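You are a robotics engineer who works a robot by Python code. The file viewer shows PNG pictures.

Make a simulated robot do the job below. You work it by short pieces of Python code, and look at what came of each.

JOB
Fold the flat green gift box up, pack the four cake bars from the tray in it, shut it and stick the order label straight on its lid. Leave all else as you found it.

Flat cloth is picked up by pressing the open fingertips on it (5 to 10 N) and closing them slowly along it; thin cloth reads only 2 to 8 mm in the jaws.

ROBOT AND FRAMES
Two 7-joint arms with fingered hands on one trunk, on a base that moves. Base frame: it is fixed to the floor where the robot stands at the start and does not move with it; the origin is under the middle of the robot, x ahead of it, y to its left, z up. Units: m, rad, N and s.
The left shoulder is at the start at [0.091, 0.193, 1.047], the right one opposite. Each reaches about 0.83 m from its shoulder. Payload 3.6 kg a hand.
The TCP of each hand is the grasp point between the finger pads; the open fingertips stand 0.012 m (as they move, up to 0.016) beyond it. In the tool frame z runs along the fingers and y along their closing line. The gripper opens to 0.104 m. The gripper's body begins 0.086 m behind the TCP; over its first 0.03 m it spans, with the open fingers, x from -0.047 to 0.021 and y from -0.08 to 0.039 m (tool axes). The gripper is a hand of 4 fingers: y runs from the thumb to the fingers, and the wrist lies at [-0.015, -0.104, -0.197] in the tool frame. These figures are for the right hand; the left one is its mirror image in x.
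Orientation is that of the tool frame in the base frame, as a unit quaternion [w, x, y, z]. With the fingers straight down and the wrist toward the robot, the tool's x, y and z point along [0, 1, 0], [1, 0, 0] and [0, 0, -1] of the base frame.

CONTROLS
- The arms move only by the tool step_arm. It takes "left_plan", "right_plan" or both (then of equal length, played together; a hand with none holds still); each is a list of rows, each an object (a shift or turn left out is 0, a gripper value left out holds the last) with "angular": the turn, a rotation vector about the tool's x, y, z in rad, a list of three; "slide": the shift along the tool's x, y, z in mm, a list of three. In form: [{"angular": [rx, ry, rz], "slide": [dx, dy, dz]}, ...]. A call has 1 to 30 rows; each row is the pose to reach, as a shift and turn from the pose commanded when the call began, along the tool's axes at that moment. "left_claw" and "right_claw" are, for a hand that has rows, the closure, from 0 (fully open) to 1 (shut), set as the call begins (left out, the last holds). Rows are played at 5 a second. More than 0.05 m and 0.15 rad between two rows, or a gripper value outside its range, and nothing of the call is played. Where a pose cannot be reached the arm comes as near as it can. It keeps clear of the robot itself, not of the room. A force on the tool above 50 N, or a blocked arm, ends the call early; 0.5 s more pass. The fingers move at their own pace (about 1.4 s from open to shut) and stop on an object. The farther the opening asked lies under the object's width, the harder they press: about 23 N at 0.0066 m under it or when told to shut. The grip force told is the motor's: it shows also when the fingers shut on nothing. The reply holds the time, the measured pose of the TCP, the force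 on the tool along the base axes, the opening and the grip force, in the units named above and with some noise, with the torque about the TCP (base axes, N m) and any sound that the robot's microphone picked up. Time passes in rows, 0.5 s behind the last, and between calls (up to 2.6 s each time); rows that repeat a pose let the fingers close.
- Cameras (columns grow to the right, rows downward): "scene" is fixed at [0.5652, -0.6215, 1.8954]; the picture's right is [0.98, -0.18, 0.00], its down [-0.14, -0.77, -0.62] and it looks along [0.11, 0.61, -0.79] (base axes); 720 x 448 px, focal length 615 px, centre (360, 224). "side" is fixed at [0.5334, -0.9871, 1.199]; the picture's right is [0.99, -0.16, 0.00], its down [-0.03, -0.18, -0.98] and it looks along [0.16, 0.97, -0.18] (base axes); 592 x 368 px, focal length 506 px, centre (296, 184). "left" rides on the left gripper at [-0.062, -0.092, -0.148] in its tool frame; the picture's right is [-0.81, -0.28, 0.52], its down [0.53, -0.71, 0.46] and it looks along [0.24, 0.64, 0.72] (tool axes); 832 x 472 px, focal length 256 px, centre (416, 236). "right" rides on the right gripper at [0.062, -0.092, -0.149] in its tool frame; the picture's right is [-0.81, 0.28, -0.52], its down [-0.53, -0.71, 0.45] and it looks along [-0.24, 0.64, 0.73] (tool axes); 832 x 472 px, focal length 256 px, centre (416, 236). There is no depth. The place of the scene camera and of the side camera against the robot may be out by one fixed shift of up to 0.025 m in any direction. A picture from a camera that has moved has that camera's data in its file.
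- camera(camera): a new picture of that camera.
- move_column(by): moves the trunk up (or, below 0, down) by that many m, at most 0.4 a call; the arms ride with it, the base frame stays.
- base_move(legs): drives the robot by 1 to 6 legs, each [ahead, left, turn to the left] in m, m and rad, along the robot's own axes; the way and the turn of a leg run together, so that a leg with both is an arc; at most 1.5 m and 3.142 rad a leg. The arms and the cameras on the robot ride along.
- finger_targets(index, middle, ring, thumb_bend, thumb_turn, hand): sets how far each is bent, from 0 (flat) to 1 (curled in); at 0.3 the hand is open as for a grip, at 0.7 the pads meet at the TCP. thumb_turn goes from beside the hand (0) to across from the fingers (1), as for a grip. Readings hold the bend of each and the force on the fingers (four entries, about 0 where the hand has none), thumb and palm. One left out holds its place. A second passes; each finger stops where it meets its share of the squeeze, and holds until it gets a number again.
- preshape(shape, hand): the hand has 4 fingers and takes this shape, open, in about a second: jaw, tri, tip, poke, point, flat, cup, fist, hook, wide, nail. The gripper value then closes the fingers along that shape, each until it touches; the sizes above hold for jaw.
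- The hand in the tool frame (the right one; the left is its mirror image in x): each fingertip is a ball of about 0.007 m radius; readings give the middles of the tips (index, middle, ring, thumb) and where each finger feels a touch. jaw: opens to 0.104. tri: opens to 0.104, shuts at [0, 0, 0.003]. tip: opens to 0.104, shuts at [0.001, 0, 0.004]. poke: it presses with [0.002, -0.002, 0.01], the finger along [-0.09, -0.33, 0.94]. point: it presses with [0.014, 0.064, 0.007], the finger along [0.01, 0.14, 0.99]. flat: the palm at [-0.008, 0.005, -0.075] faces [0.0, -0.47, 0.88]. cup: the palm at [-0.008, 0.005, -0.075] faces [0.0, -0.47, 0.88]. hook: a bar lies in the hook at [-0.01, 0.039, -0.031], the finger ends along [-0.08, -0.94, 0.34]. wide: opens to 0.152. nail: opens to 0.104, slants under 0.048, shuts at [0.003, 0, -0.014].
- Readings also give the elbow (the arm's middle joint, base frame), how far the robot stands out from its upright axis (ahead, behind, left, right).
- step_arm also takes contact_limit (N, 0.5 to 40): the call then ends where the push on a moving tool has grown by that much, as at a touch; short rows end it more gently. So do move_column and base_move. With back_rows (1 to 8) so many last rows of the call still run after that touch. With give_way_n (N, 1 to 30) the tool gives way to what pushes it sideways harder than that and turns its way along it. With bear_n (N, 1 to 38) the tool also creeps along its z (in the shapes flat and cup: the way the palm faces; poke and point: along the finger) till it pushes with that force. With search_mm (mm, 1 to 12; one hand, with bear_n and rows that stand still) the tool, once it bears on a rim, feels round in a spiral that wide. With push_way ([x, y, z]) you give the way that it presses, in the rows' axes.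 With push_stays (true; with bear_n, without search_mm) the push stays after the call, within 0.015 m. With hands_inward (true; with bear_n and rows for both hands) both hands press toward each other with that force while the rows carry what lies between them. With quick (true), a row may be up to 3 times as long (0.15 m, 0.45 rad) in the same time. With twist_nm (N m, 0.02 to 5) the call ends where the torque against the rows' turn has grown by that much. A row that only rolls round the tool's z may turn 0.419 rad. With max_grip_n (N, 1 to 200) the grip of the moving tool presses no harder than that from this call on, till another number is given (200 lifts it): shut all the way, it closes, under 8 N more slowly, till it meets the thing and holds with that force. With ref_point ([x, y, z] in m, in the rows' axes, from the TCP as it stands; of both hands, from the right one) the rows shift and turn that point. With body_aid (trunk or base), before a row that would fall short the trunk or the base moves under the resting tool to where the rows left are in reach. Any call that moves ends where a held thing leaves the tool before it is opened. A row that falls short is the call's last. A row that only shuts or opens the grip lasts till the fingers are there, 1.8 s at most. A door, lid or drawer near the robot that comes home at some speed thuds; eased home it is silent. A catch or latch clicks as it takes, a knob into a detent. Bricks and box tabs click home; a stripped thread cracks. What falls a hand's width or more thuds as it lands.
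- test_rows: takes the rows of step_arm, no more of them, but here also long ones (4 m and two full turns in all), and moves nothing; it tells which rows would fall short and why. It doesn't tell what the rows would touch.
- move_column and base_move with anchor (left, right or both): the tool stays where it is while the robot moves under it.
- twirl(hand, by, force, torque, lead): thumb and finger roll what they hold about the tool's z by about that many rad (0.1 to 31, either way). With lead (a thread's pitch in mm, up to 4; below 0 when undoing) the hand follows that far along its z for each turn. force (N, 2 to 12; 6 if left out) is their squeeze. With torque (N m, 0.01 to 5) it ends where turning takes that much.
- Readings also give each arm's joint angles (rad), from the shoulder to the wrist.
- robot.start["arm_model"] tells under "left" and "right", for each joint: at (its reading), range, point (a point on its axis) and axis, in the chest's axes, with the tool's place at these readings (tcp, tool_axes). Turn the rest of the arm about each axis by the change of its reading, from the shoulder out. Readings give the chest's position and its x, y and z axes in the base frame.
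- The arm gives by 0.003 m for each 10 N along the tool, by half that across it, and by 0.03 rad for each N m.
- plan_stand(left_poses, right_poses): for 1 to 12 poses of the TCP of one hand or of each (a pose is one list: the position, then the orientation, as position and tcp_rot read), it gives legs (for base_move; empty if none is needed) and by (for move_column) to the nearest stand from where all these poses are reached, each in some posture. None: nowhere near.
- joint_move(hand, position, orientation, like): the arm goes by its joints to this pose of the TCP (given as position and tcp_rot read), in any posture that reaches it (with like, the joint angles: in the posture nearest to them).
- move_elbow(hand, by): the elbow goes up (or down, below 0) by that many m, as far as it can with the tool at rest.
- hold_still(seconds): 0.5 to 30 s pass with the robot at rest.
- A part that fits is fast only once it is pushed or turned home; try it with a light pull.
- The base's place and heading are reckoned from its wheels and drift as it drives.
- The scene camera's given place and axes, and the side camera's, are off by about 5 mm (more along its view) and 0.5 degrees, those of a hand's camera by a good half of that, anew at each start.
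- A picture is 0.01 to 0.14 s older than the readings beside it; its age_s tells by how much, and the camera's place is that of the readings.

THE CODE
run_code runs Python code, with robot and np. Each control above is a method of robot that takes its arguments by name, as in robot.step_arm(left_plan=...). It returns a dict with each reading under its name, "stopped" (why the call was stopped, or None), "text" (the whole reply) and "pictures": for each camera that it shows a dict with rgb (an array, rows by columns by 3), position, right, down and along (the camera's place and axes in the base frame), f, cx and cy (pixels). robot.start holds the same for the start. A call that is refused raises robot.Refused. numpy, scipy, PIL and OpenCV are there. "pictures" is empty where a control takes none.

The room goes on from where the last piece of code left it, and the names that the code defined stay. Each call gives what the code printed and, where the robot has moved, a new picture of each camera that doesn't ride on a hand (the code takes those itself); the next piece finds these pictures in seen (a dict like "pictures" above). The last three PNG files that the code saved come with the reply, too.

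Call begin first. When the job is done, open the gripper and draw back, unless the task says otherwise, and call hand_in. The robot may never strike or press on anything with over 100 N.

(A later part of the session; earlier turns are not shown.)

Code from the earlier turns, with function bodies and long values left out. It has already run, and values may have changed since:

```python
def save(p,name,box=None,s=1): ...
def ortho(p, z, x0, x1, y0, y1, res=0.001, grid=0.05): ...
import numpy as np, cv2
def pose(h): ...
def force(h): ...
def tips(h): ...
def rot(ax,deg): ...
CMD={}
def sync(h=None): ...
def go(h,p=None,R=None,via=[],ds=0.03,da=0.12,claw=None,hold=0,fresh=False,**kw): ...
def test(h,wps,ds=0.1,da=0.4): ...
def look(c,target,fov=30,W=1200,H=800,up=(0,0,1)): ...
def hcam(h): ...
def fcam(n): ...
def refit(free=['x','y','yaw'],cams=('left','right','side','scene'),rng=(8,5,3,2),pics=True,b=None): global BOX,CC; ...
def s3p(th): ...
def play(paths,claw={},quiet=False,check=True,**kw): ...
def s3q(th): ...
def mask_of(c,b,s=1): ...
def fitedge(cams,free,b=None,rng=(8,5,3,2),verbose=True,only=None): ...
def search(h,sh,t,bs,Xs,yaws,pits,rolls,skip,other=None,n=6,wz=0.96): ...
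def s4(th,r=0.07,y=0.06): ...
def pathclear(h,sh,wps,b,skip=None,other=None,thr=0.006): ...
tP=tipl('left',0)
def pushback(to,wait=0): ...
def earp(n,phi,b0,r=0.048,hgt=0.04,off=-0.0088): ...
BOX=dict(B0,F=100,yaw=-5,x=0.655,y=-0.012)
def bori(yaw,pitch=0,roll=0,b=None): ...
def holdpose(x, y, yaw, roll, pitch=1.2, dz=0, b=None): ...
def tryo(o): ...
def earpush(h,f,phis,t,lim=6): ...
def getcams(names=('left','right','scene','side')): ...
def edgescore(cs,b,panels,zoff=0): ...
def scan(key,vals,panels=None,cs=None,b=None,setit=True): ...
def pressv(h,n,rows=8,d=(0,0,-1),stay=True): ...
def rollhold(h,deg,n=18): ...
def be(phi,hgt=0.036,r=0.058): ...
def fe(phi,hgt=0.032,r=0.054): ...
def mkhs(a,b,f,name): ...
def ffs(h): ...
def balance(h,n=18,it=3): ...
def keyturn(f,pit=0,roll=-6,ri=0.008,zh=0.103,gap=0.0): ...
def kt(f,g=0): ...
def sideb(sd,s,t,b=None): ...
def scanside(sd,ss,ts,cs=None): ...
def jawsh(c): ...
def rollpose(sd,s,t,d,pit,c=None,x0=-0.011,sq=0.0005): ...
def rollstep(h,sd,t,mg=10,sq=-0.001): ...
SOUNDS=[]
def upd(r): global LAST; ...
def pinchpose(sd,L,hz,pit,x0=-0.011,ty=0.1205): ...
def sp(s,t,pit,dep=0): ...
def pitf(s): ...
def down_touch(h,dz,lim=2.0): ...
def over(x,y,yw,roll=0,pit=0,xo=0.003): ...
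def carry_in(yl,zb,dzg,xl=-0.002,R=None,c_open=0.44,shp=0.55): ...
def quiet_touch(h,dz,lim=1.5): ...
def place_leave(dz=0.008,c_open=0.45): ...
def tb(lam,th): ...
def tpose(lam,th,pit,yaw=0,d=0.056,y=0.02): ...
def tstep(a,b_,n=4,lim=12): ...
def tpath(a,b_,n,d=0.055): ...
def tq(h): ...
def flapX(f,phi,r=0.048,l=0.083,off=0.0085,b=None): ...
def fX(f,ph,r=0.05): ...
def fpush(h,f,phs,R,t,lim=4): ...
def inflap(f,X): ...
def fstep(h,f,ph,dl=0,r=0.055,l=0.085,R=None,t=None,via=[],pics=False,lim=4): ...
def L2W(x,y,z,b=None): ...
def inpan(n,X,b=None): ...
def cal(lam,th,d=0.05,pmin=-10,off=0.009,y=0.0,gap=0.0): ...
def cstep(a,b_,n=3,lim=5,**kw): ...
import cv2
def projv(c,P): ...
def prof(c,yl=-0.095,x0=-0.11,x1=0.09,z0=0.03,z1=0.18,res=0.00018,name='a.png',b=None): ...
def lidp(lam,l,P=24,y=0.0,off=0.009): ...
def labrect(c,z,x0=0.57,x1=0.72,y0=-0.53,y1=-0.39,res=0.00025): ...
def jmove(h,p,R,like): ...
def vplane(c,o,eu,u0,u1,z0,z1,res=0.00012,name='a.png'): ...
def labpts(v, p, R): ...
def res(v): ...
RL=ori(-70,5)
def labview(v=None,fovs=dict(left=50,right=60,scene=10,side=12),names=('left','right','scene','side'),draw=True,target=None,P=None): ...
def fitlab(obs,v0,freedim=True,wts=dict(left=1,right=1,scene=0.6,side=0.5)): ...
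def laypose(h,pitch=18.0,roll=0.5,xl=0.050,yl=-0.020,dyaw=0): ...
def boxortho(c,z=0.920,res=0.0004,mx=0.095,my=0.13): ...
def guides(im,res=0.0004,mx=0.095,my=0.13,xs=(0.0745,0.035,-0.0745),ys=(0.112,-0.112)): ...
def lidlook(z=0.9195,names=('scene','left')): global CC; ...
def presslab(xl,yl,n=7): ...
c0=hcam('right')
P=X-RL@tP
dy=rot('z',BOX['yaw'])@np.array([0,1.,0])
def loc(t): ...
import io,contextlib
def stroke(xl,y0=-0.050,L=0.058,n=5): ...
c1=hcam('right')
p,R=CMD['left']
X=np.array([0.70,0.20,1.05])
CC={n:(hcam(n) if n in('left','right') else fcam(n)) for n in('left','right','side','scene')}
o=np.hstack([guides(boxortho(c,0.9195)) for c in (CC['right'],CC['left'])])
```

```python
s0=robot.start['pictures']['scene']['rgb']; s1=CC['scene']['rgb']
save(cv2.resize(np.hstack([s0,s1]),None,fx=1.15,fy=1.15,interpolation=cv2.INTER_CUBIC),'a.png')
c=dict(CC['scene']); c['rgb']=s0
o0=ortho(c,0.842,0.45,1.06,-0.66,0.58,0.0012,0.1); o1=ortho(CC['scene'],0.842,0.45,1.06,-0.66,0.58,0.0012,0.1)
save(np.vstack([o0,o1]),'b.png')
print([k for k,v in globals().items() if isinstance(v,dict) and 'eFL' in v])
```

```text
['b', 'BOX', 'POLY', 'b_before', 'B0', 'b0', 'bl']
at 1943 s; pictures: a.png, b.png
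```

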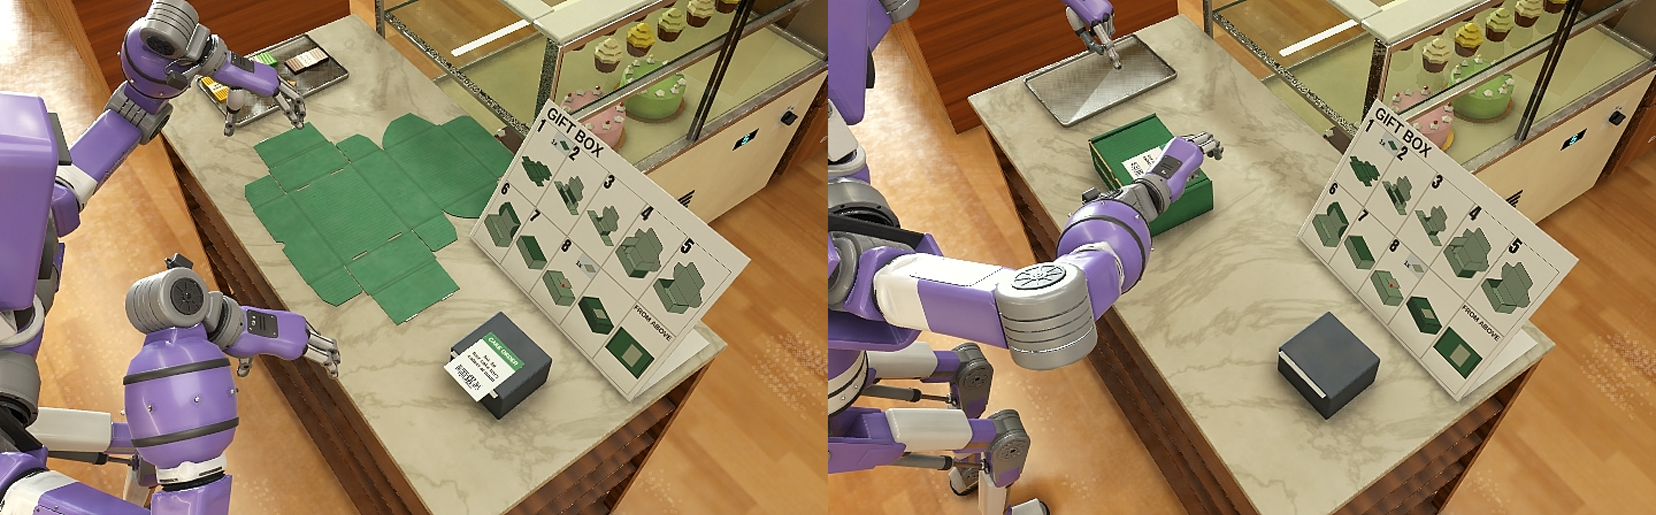

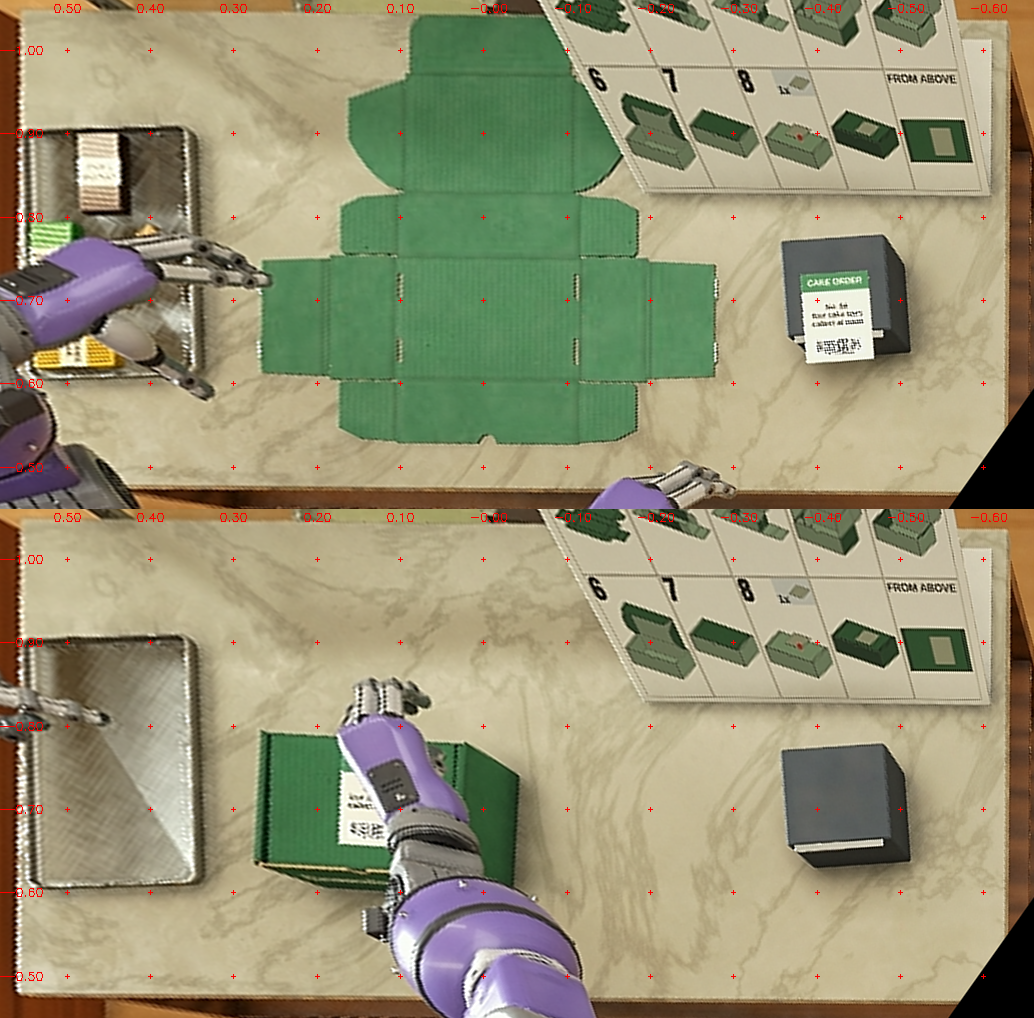

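```python
sync()
X=L2W(0.002,0.112+0.007+0.015,0.054); print(X)
P=X-RL@tP
print(test('left',[(P+[0,0,0.07],RL),(P,RL),(P+[0,-0.095,0],RL)]).split('\n')[0])
go('left',P,RL,via=[(P+[0,0,0.07],RL)],ds=0.012,contact_limit=2.5)
print(tips('left')[0])
r=go('left',P+[0,-0.05,0],RL,ds=0.003,contact_limit=5)
print(r['stopped'],tips('left')[0],force('left'),ffs('left'))
BOX['y']-=0.033
refit(cams=('left','right','side'),rng=(12,8,5,3,2))
```

```text
[0.6842 0.2063 0.895 ]
every row is in reach
  > left joints allow a turn about the tool's z of: [1.92, -3.665]
left p [0.6739 0.2712 0.8888] z [ 0.03 -0.08 -1.  ] y [ 0.34 -0.94  0.09] F [-0.1  0.4 -0.4] open 0.0 ff [0.0, 0.1, 0.0, 0.1, 0.1, 0.0]
[0.6828 0.2083 0.8942]
  > left joints allow a turn about the tool's z of: [2.094, -3.665]
left p [0.6742 0.2206 0.8871] z [ 0.03 -0.08 -1.  ] y [ 0.34 -0.94  0.09] F [0.3 1.  0. ] open 0.0 ff [0.6, 0.0, 0.0, 0.0, 0.0, 0.0]
None [0.6827 0.1577 0.8926] [0.326  0.9507 0.    ] [0.6 0.  0.  0.  0.  0. ]
{'x': 0.6733, 'y': 0.0408, 'yaw': -3.2} n [242, 109, 402] med 0.67
at 1954 s; pictures: scene, side, a.png, b.png, c.png
```

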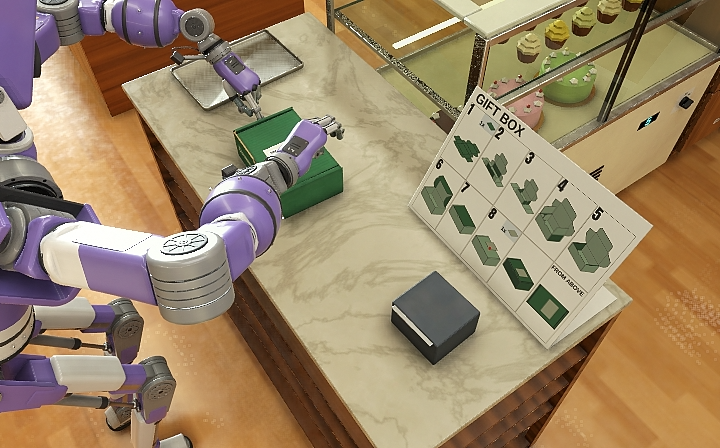

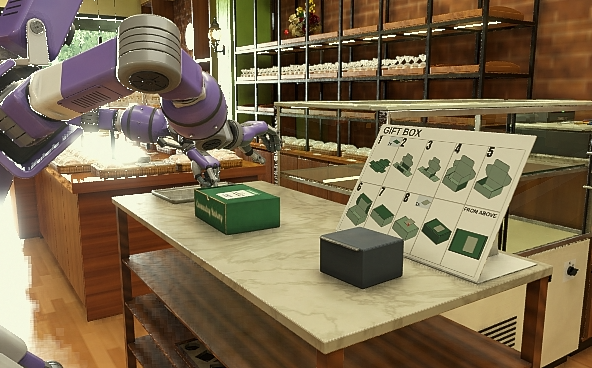

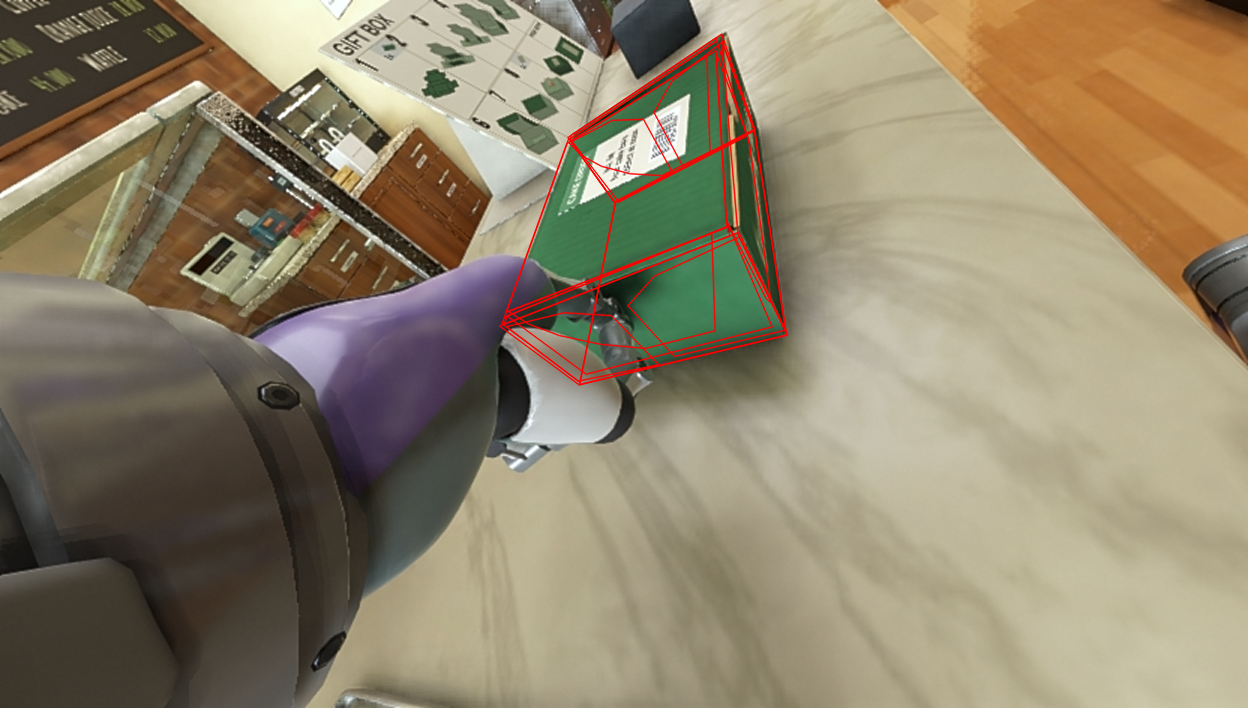

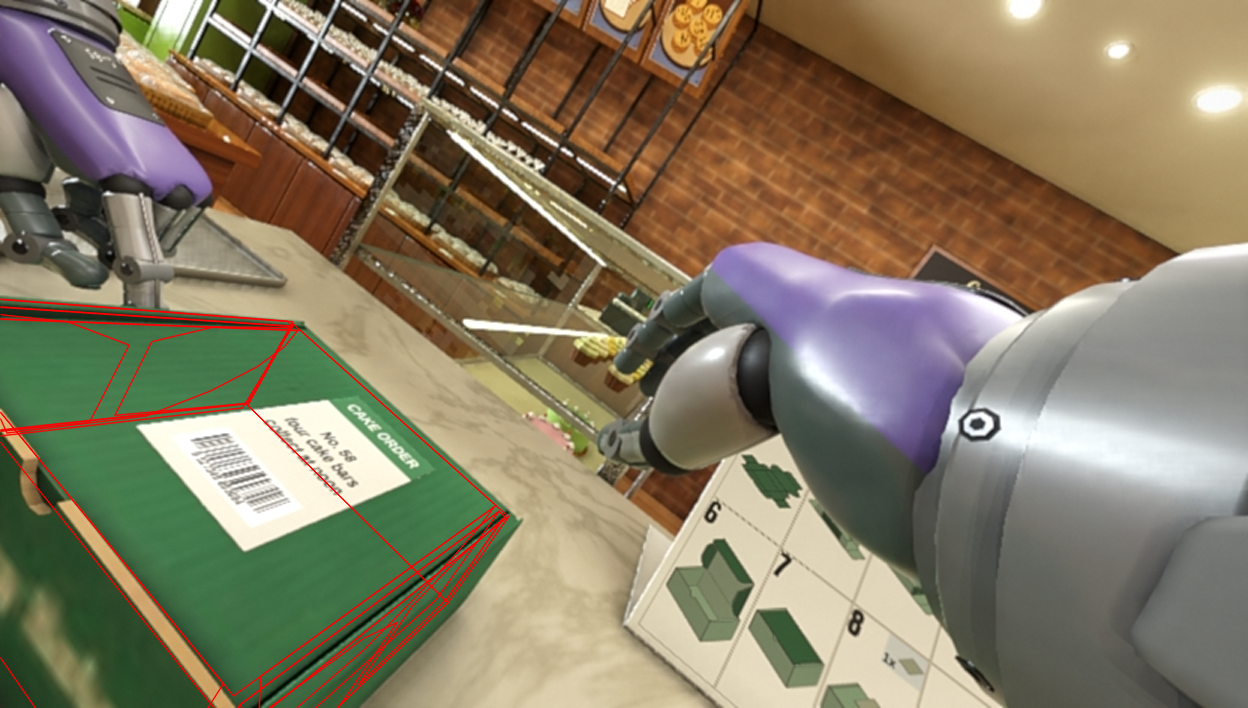

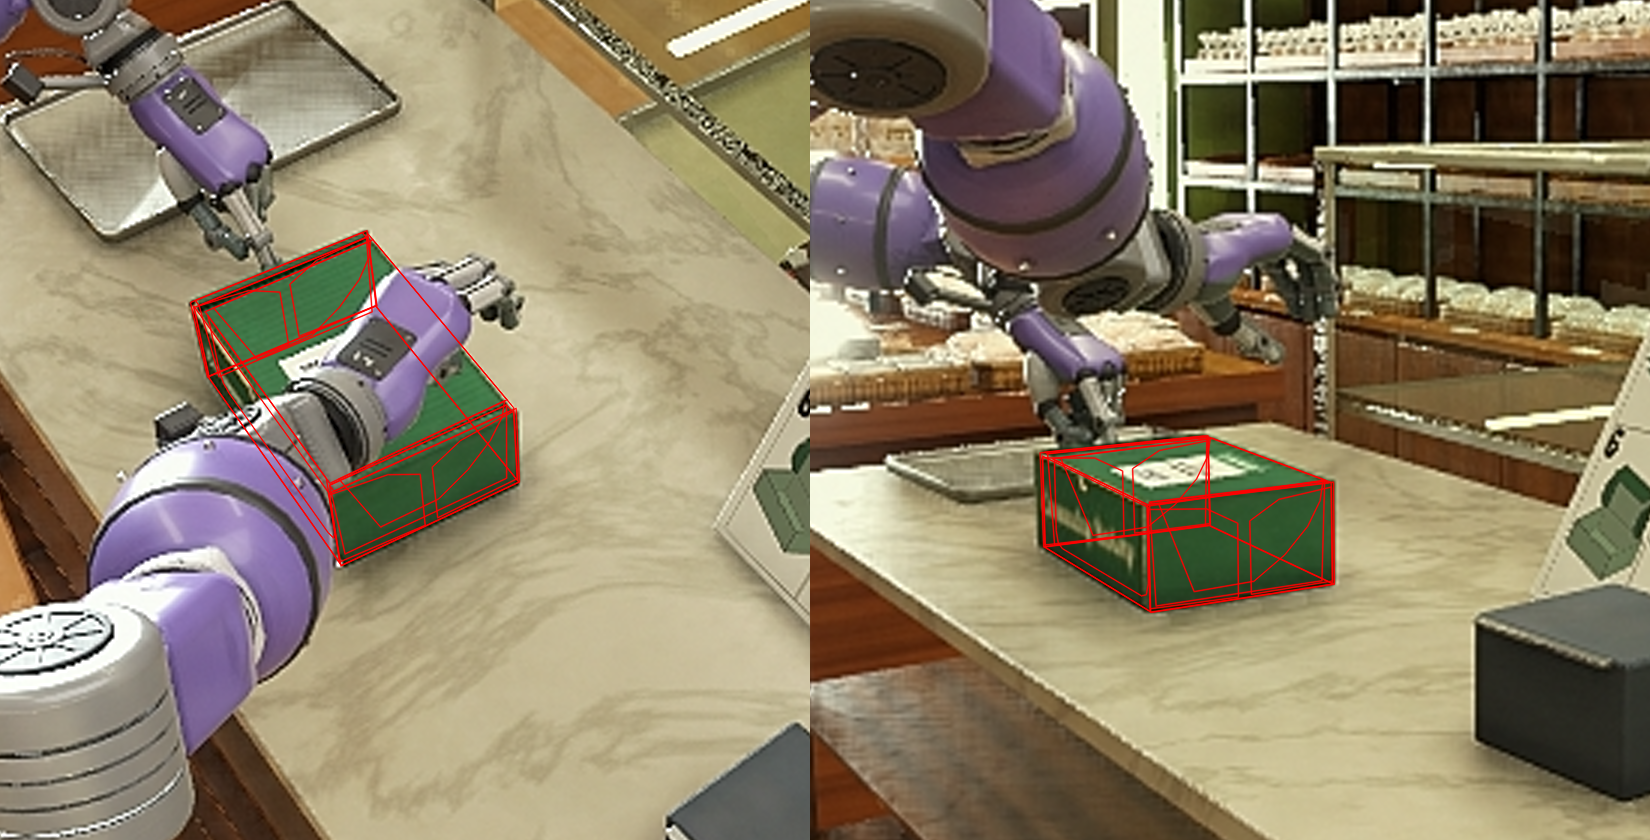

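```python
r=go('left',P+[0.001,-0.092,0],RL,ds=0.003,contact_limit=5)
print(r['stopped'],tips('left')[0],force('left'),ffs('left'))
sync(); p,R=CMD['left']
X=np.array([0.68,0.17,1.06])
r=go('left',X-RL@tP,RL,via=[(p+[0,0.02,0],R),(p+[0,0.025,0.08],R)],ds=0.012)
BOX['y']-=0.042
refit(cams=('left','side'),rng=(12,8,5,3,2),pics=False)
save(np.hstack([look(CC[n],L2W(0,0,0.05),65,800,600)['rgb'] for n in('left','right')]),'b.png')
print(SOUNDS[-1:])
```

```text
> left joints allow a turn about the tool's z of: [1.571, -3.665]
left p [0.675  0.1791 0.889 ] z [ 0.03 -0.08 -1.  ] y [ 0.34 -0.93  0.09] F [-0.3  1.   0.2] open 0.0 ff [1.0, 0.1, 0.0, 0.0, 0.0, 0.0]
None [0.6834 0.1162 0.8946] [-0.3028  1.019   0.2   ] [1.  0.1 0.  0.  0.  0. ]
  > left joints allow a turn about the tool's z of: [1.222, -3.665]
left p [0.6713 0.2331 1.0539] z [ 0.03 -0.08 -1.  ] y [ 0.34 -0.94  0.09] F [ 0.5  0.2 -0.8] open 0.0 ff [0.0, 0.1, 0.0, 0.0, 0.1, 0.0]
{'x': 0.6716, 'y': -0.0027, 'yaw': -4.2} n [284, 402] med 0.47
[(1210.2, 'heard: click, click')]
at 1961 s; pictures: scene, side, b.png
```

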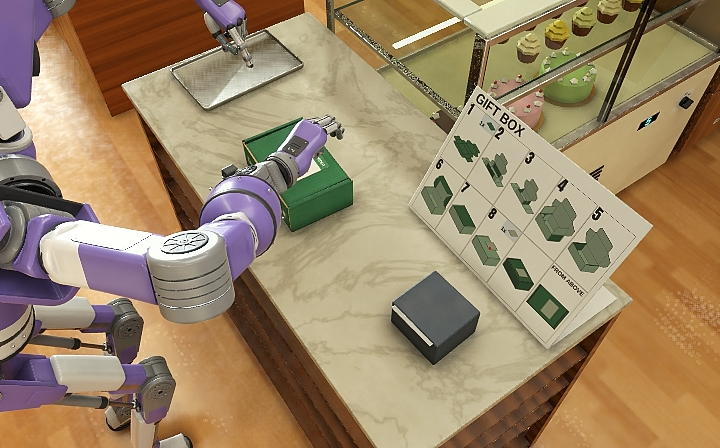

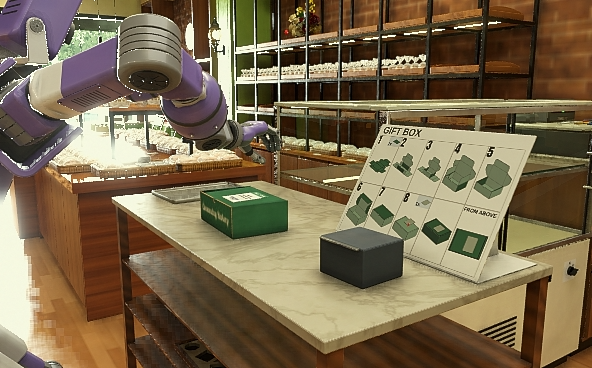

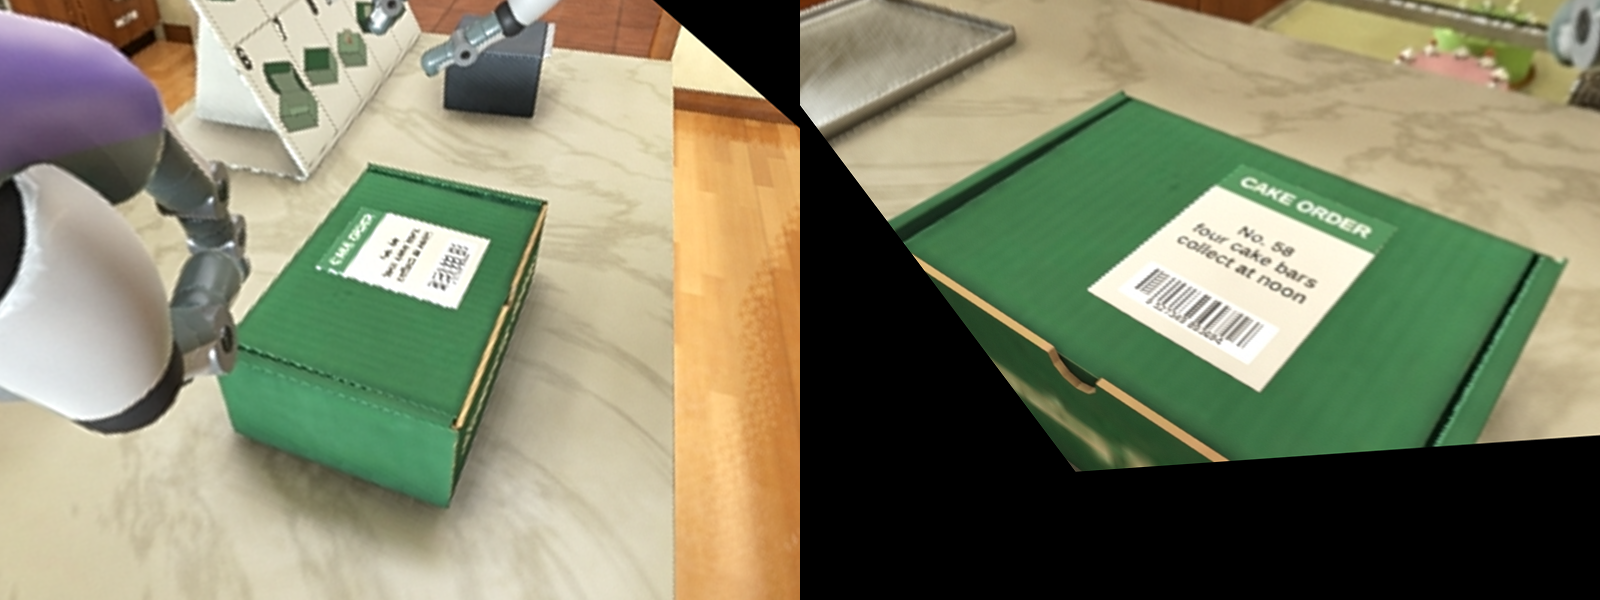

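```python
r=upd(robot.move_column(by=0.08)); sync(); print(r['stopped'],pose('left')[0],pose('right')[0])
r=upd(robot.preshape(shape='jaw',hand='left')); r=upd(robot.preshape(shape='jaw',hand='right')); sync()
r=upd(robot.step_arm(left_plan=[dict(slide=[0,0,0])]*6,right_plan=[dict(slide=[0,0,0])]*6,left_claw=0,right_claw=0)); sync()
r=upd(robot.base_move(legs=[[-0.17,0,0]])); sync(); print(r['stopped'],pose('left')[0],pose('right')[0])
r=upd(robot.hold_still(seconds=8)); print(r['left_opening'],r['right_opening'],SOUNDS[-1:])
CC={n:(hcam(n) if n in('left','right') else fcam(n)) for n in('left','right','side','scene')}
T=L2W(0,0,0.05)
save(np.vstack([np.hstack([look(CC[n],T,45,800,600)['rgb'] for n in('left','right')]),np.hstack([look(CC['scene'],T,17,800,600)['rgb'],look(CC['side'],T,19,800,600)['rgb']])]),'a.png')
o=guides(boxortho(CC['scene'],0.918)); save(cv2.resize(o,None,fx=1.3,fy=1.3,interpolation=cv2.INTER_CUBIC),'b.png')
```

```text
None [0.6729 0.2327 1.1318] [ 0.6809 -0.0998  1.1089]
None [0.5039 0.2344 1.1331] [ 0.5137 -0.099   1.1105]
0.0991 0.1025 [(1210.2, 'heard: click, click')]
at 1976 s; pictures: scene, side, a.png, b.png
```

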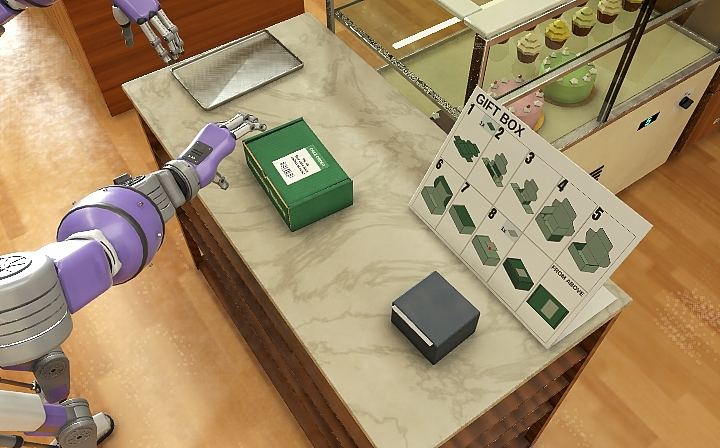

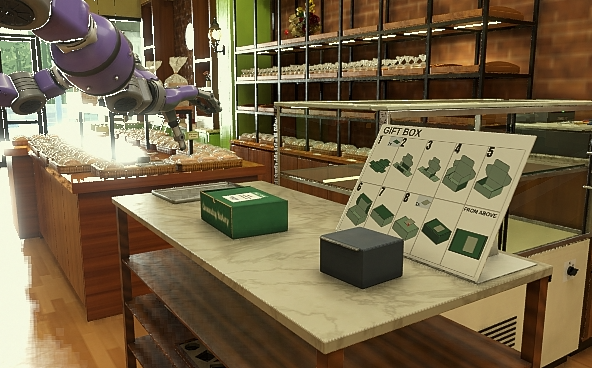

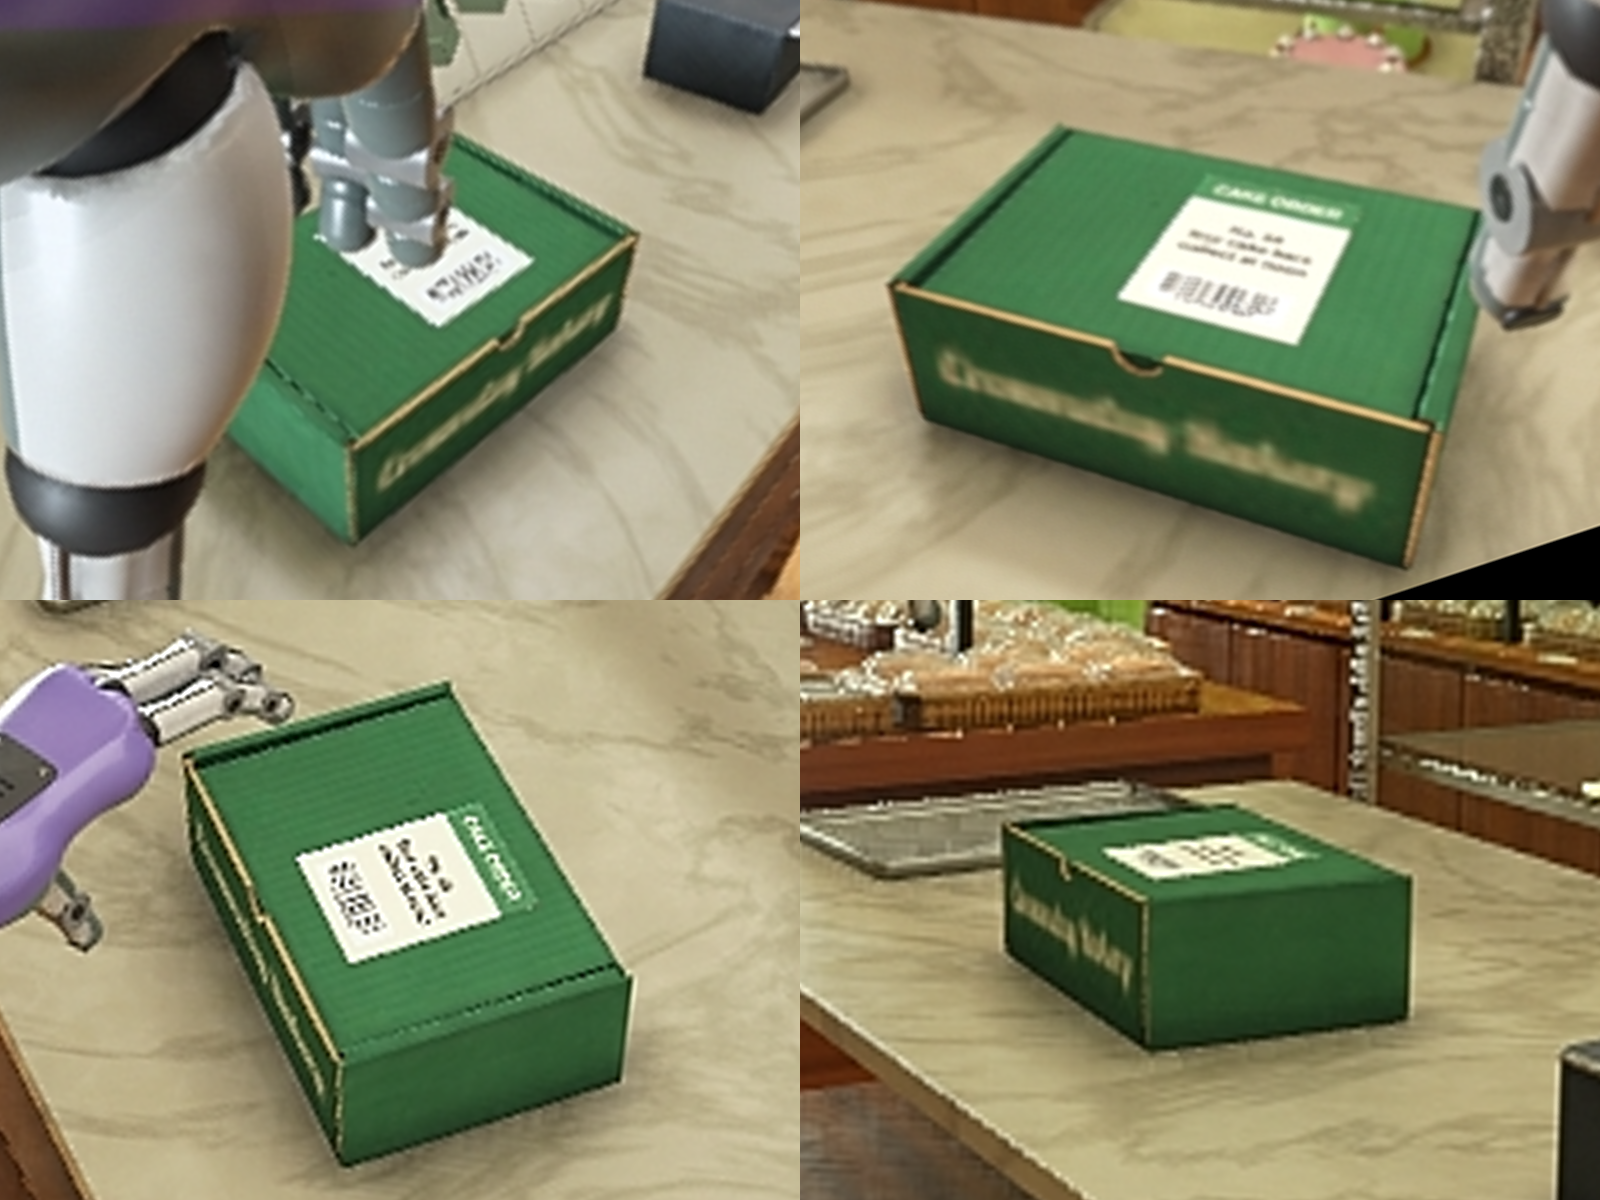

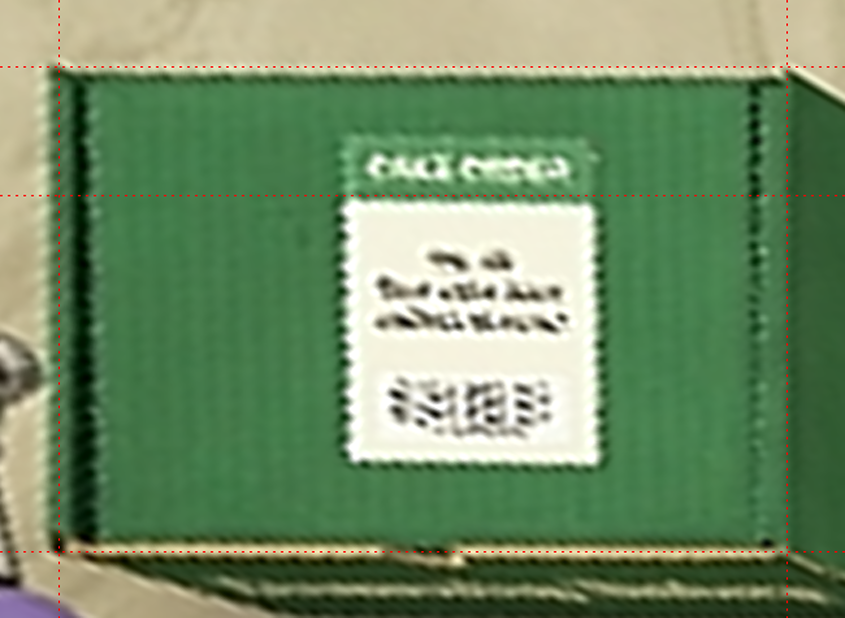

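Request:
hand_in()

```text
Handed in.
```

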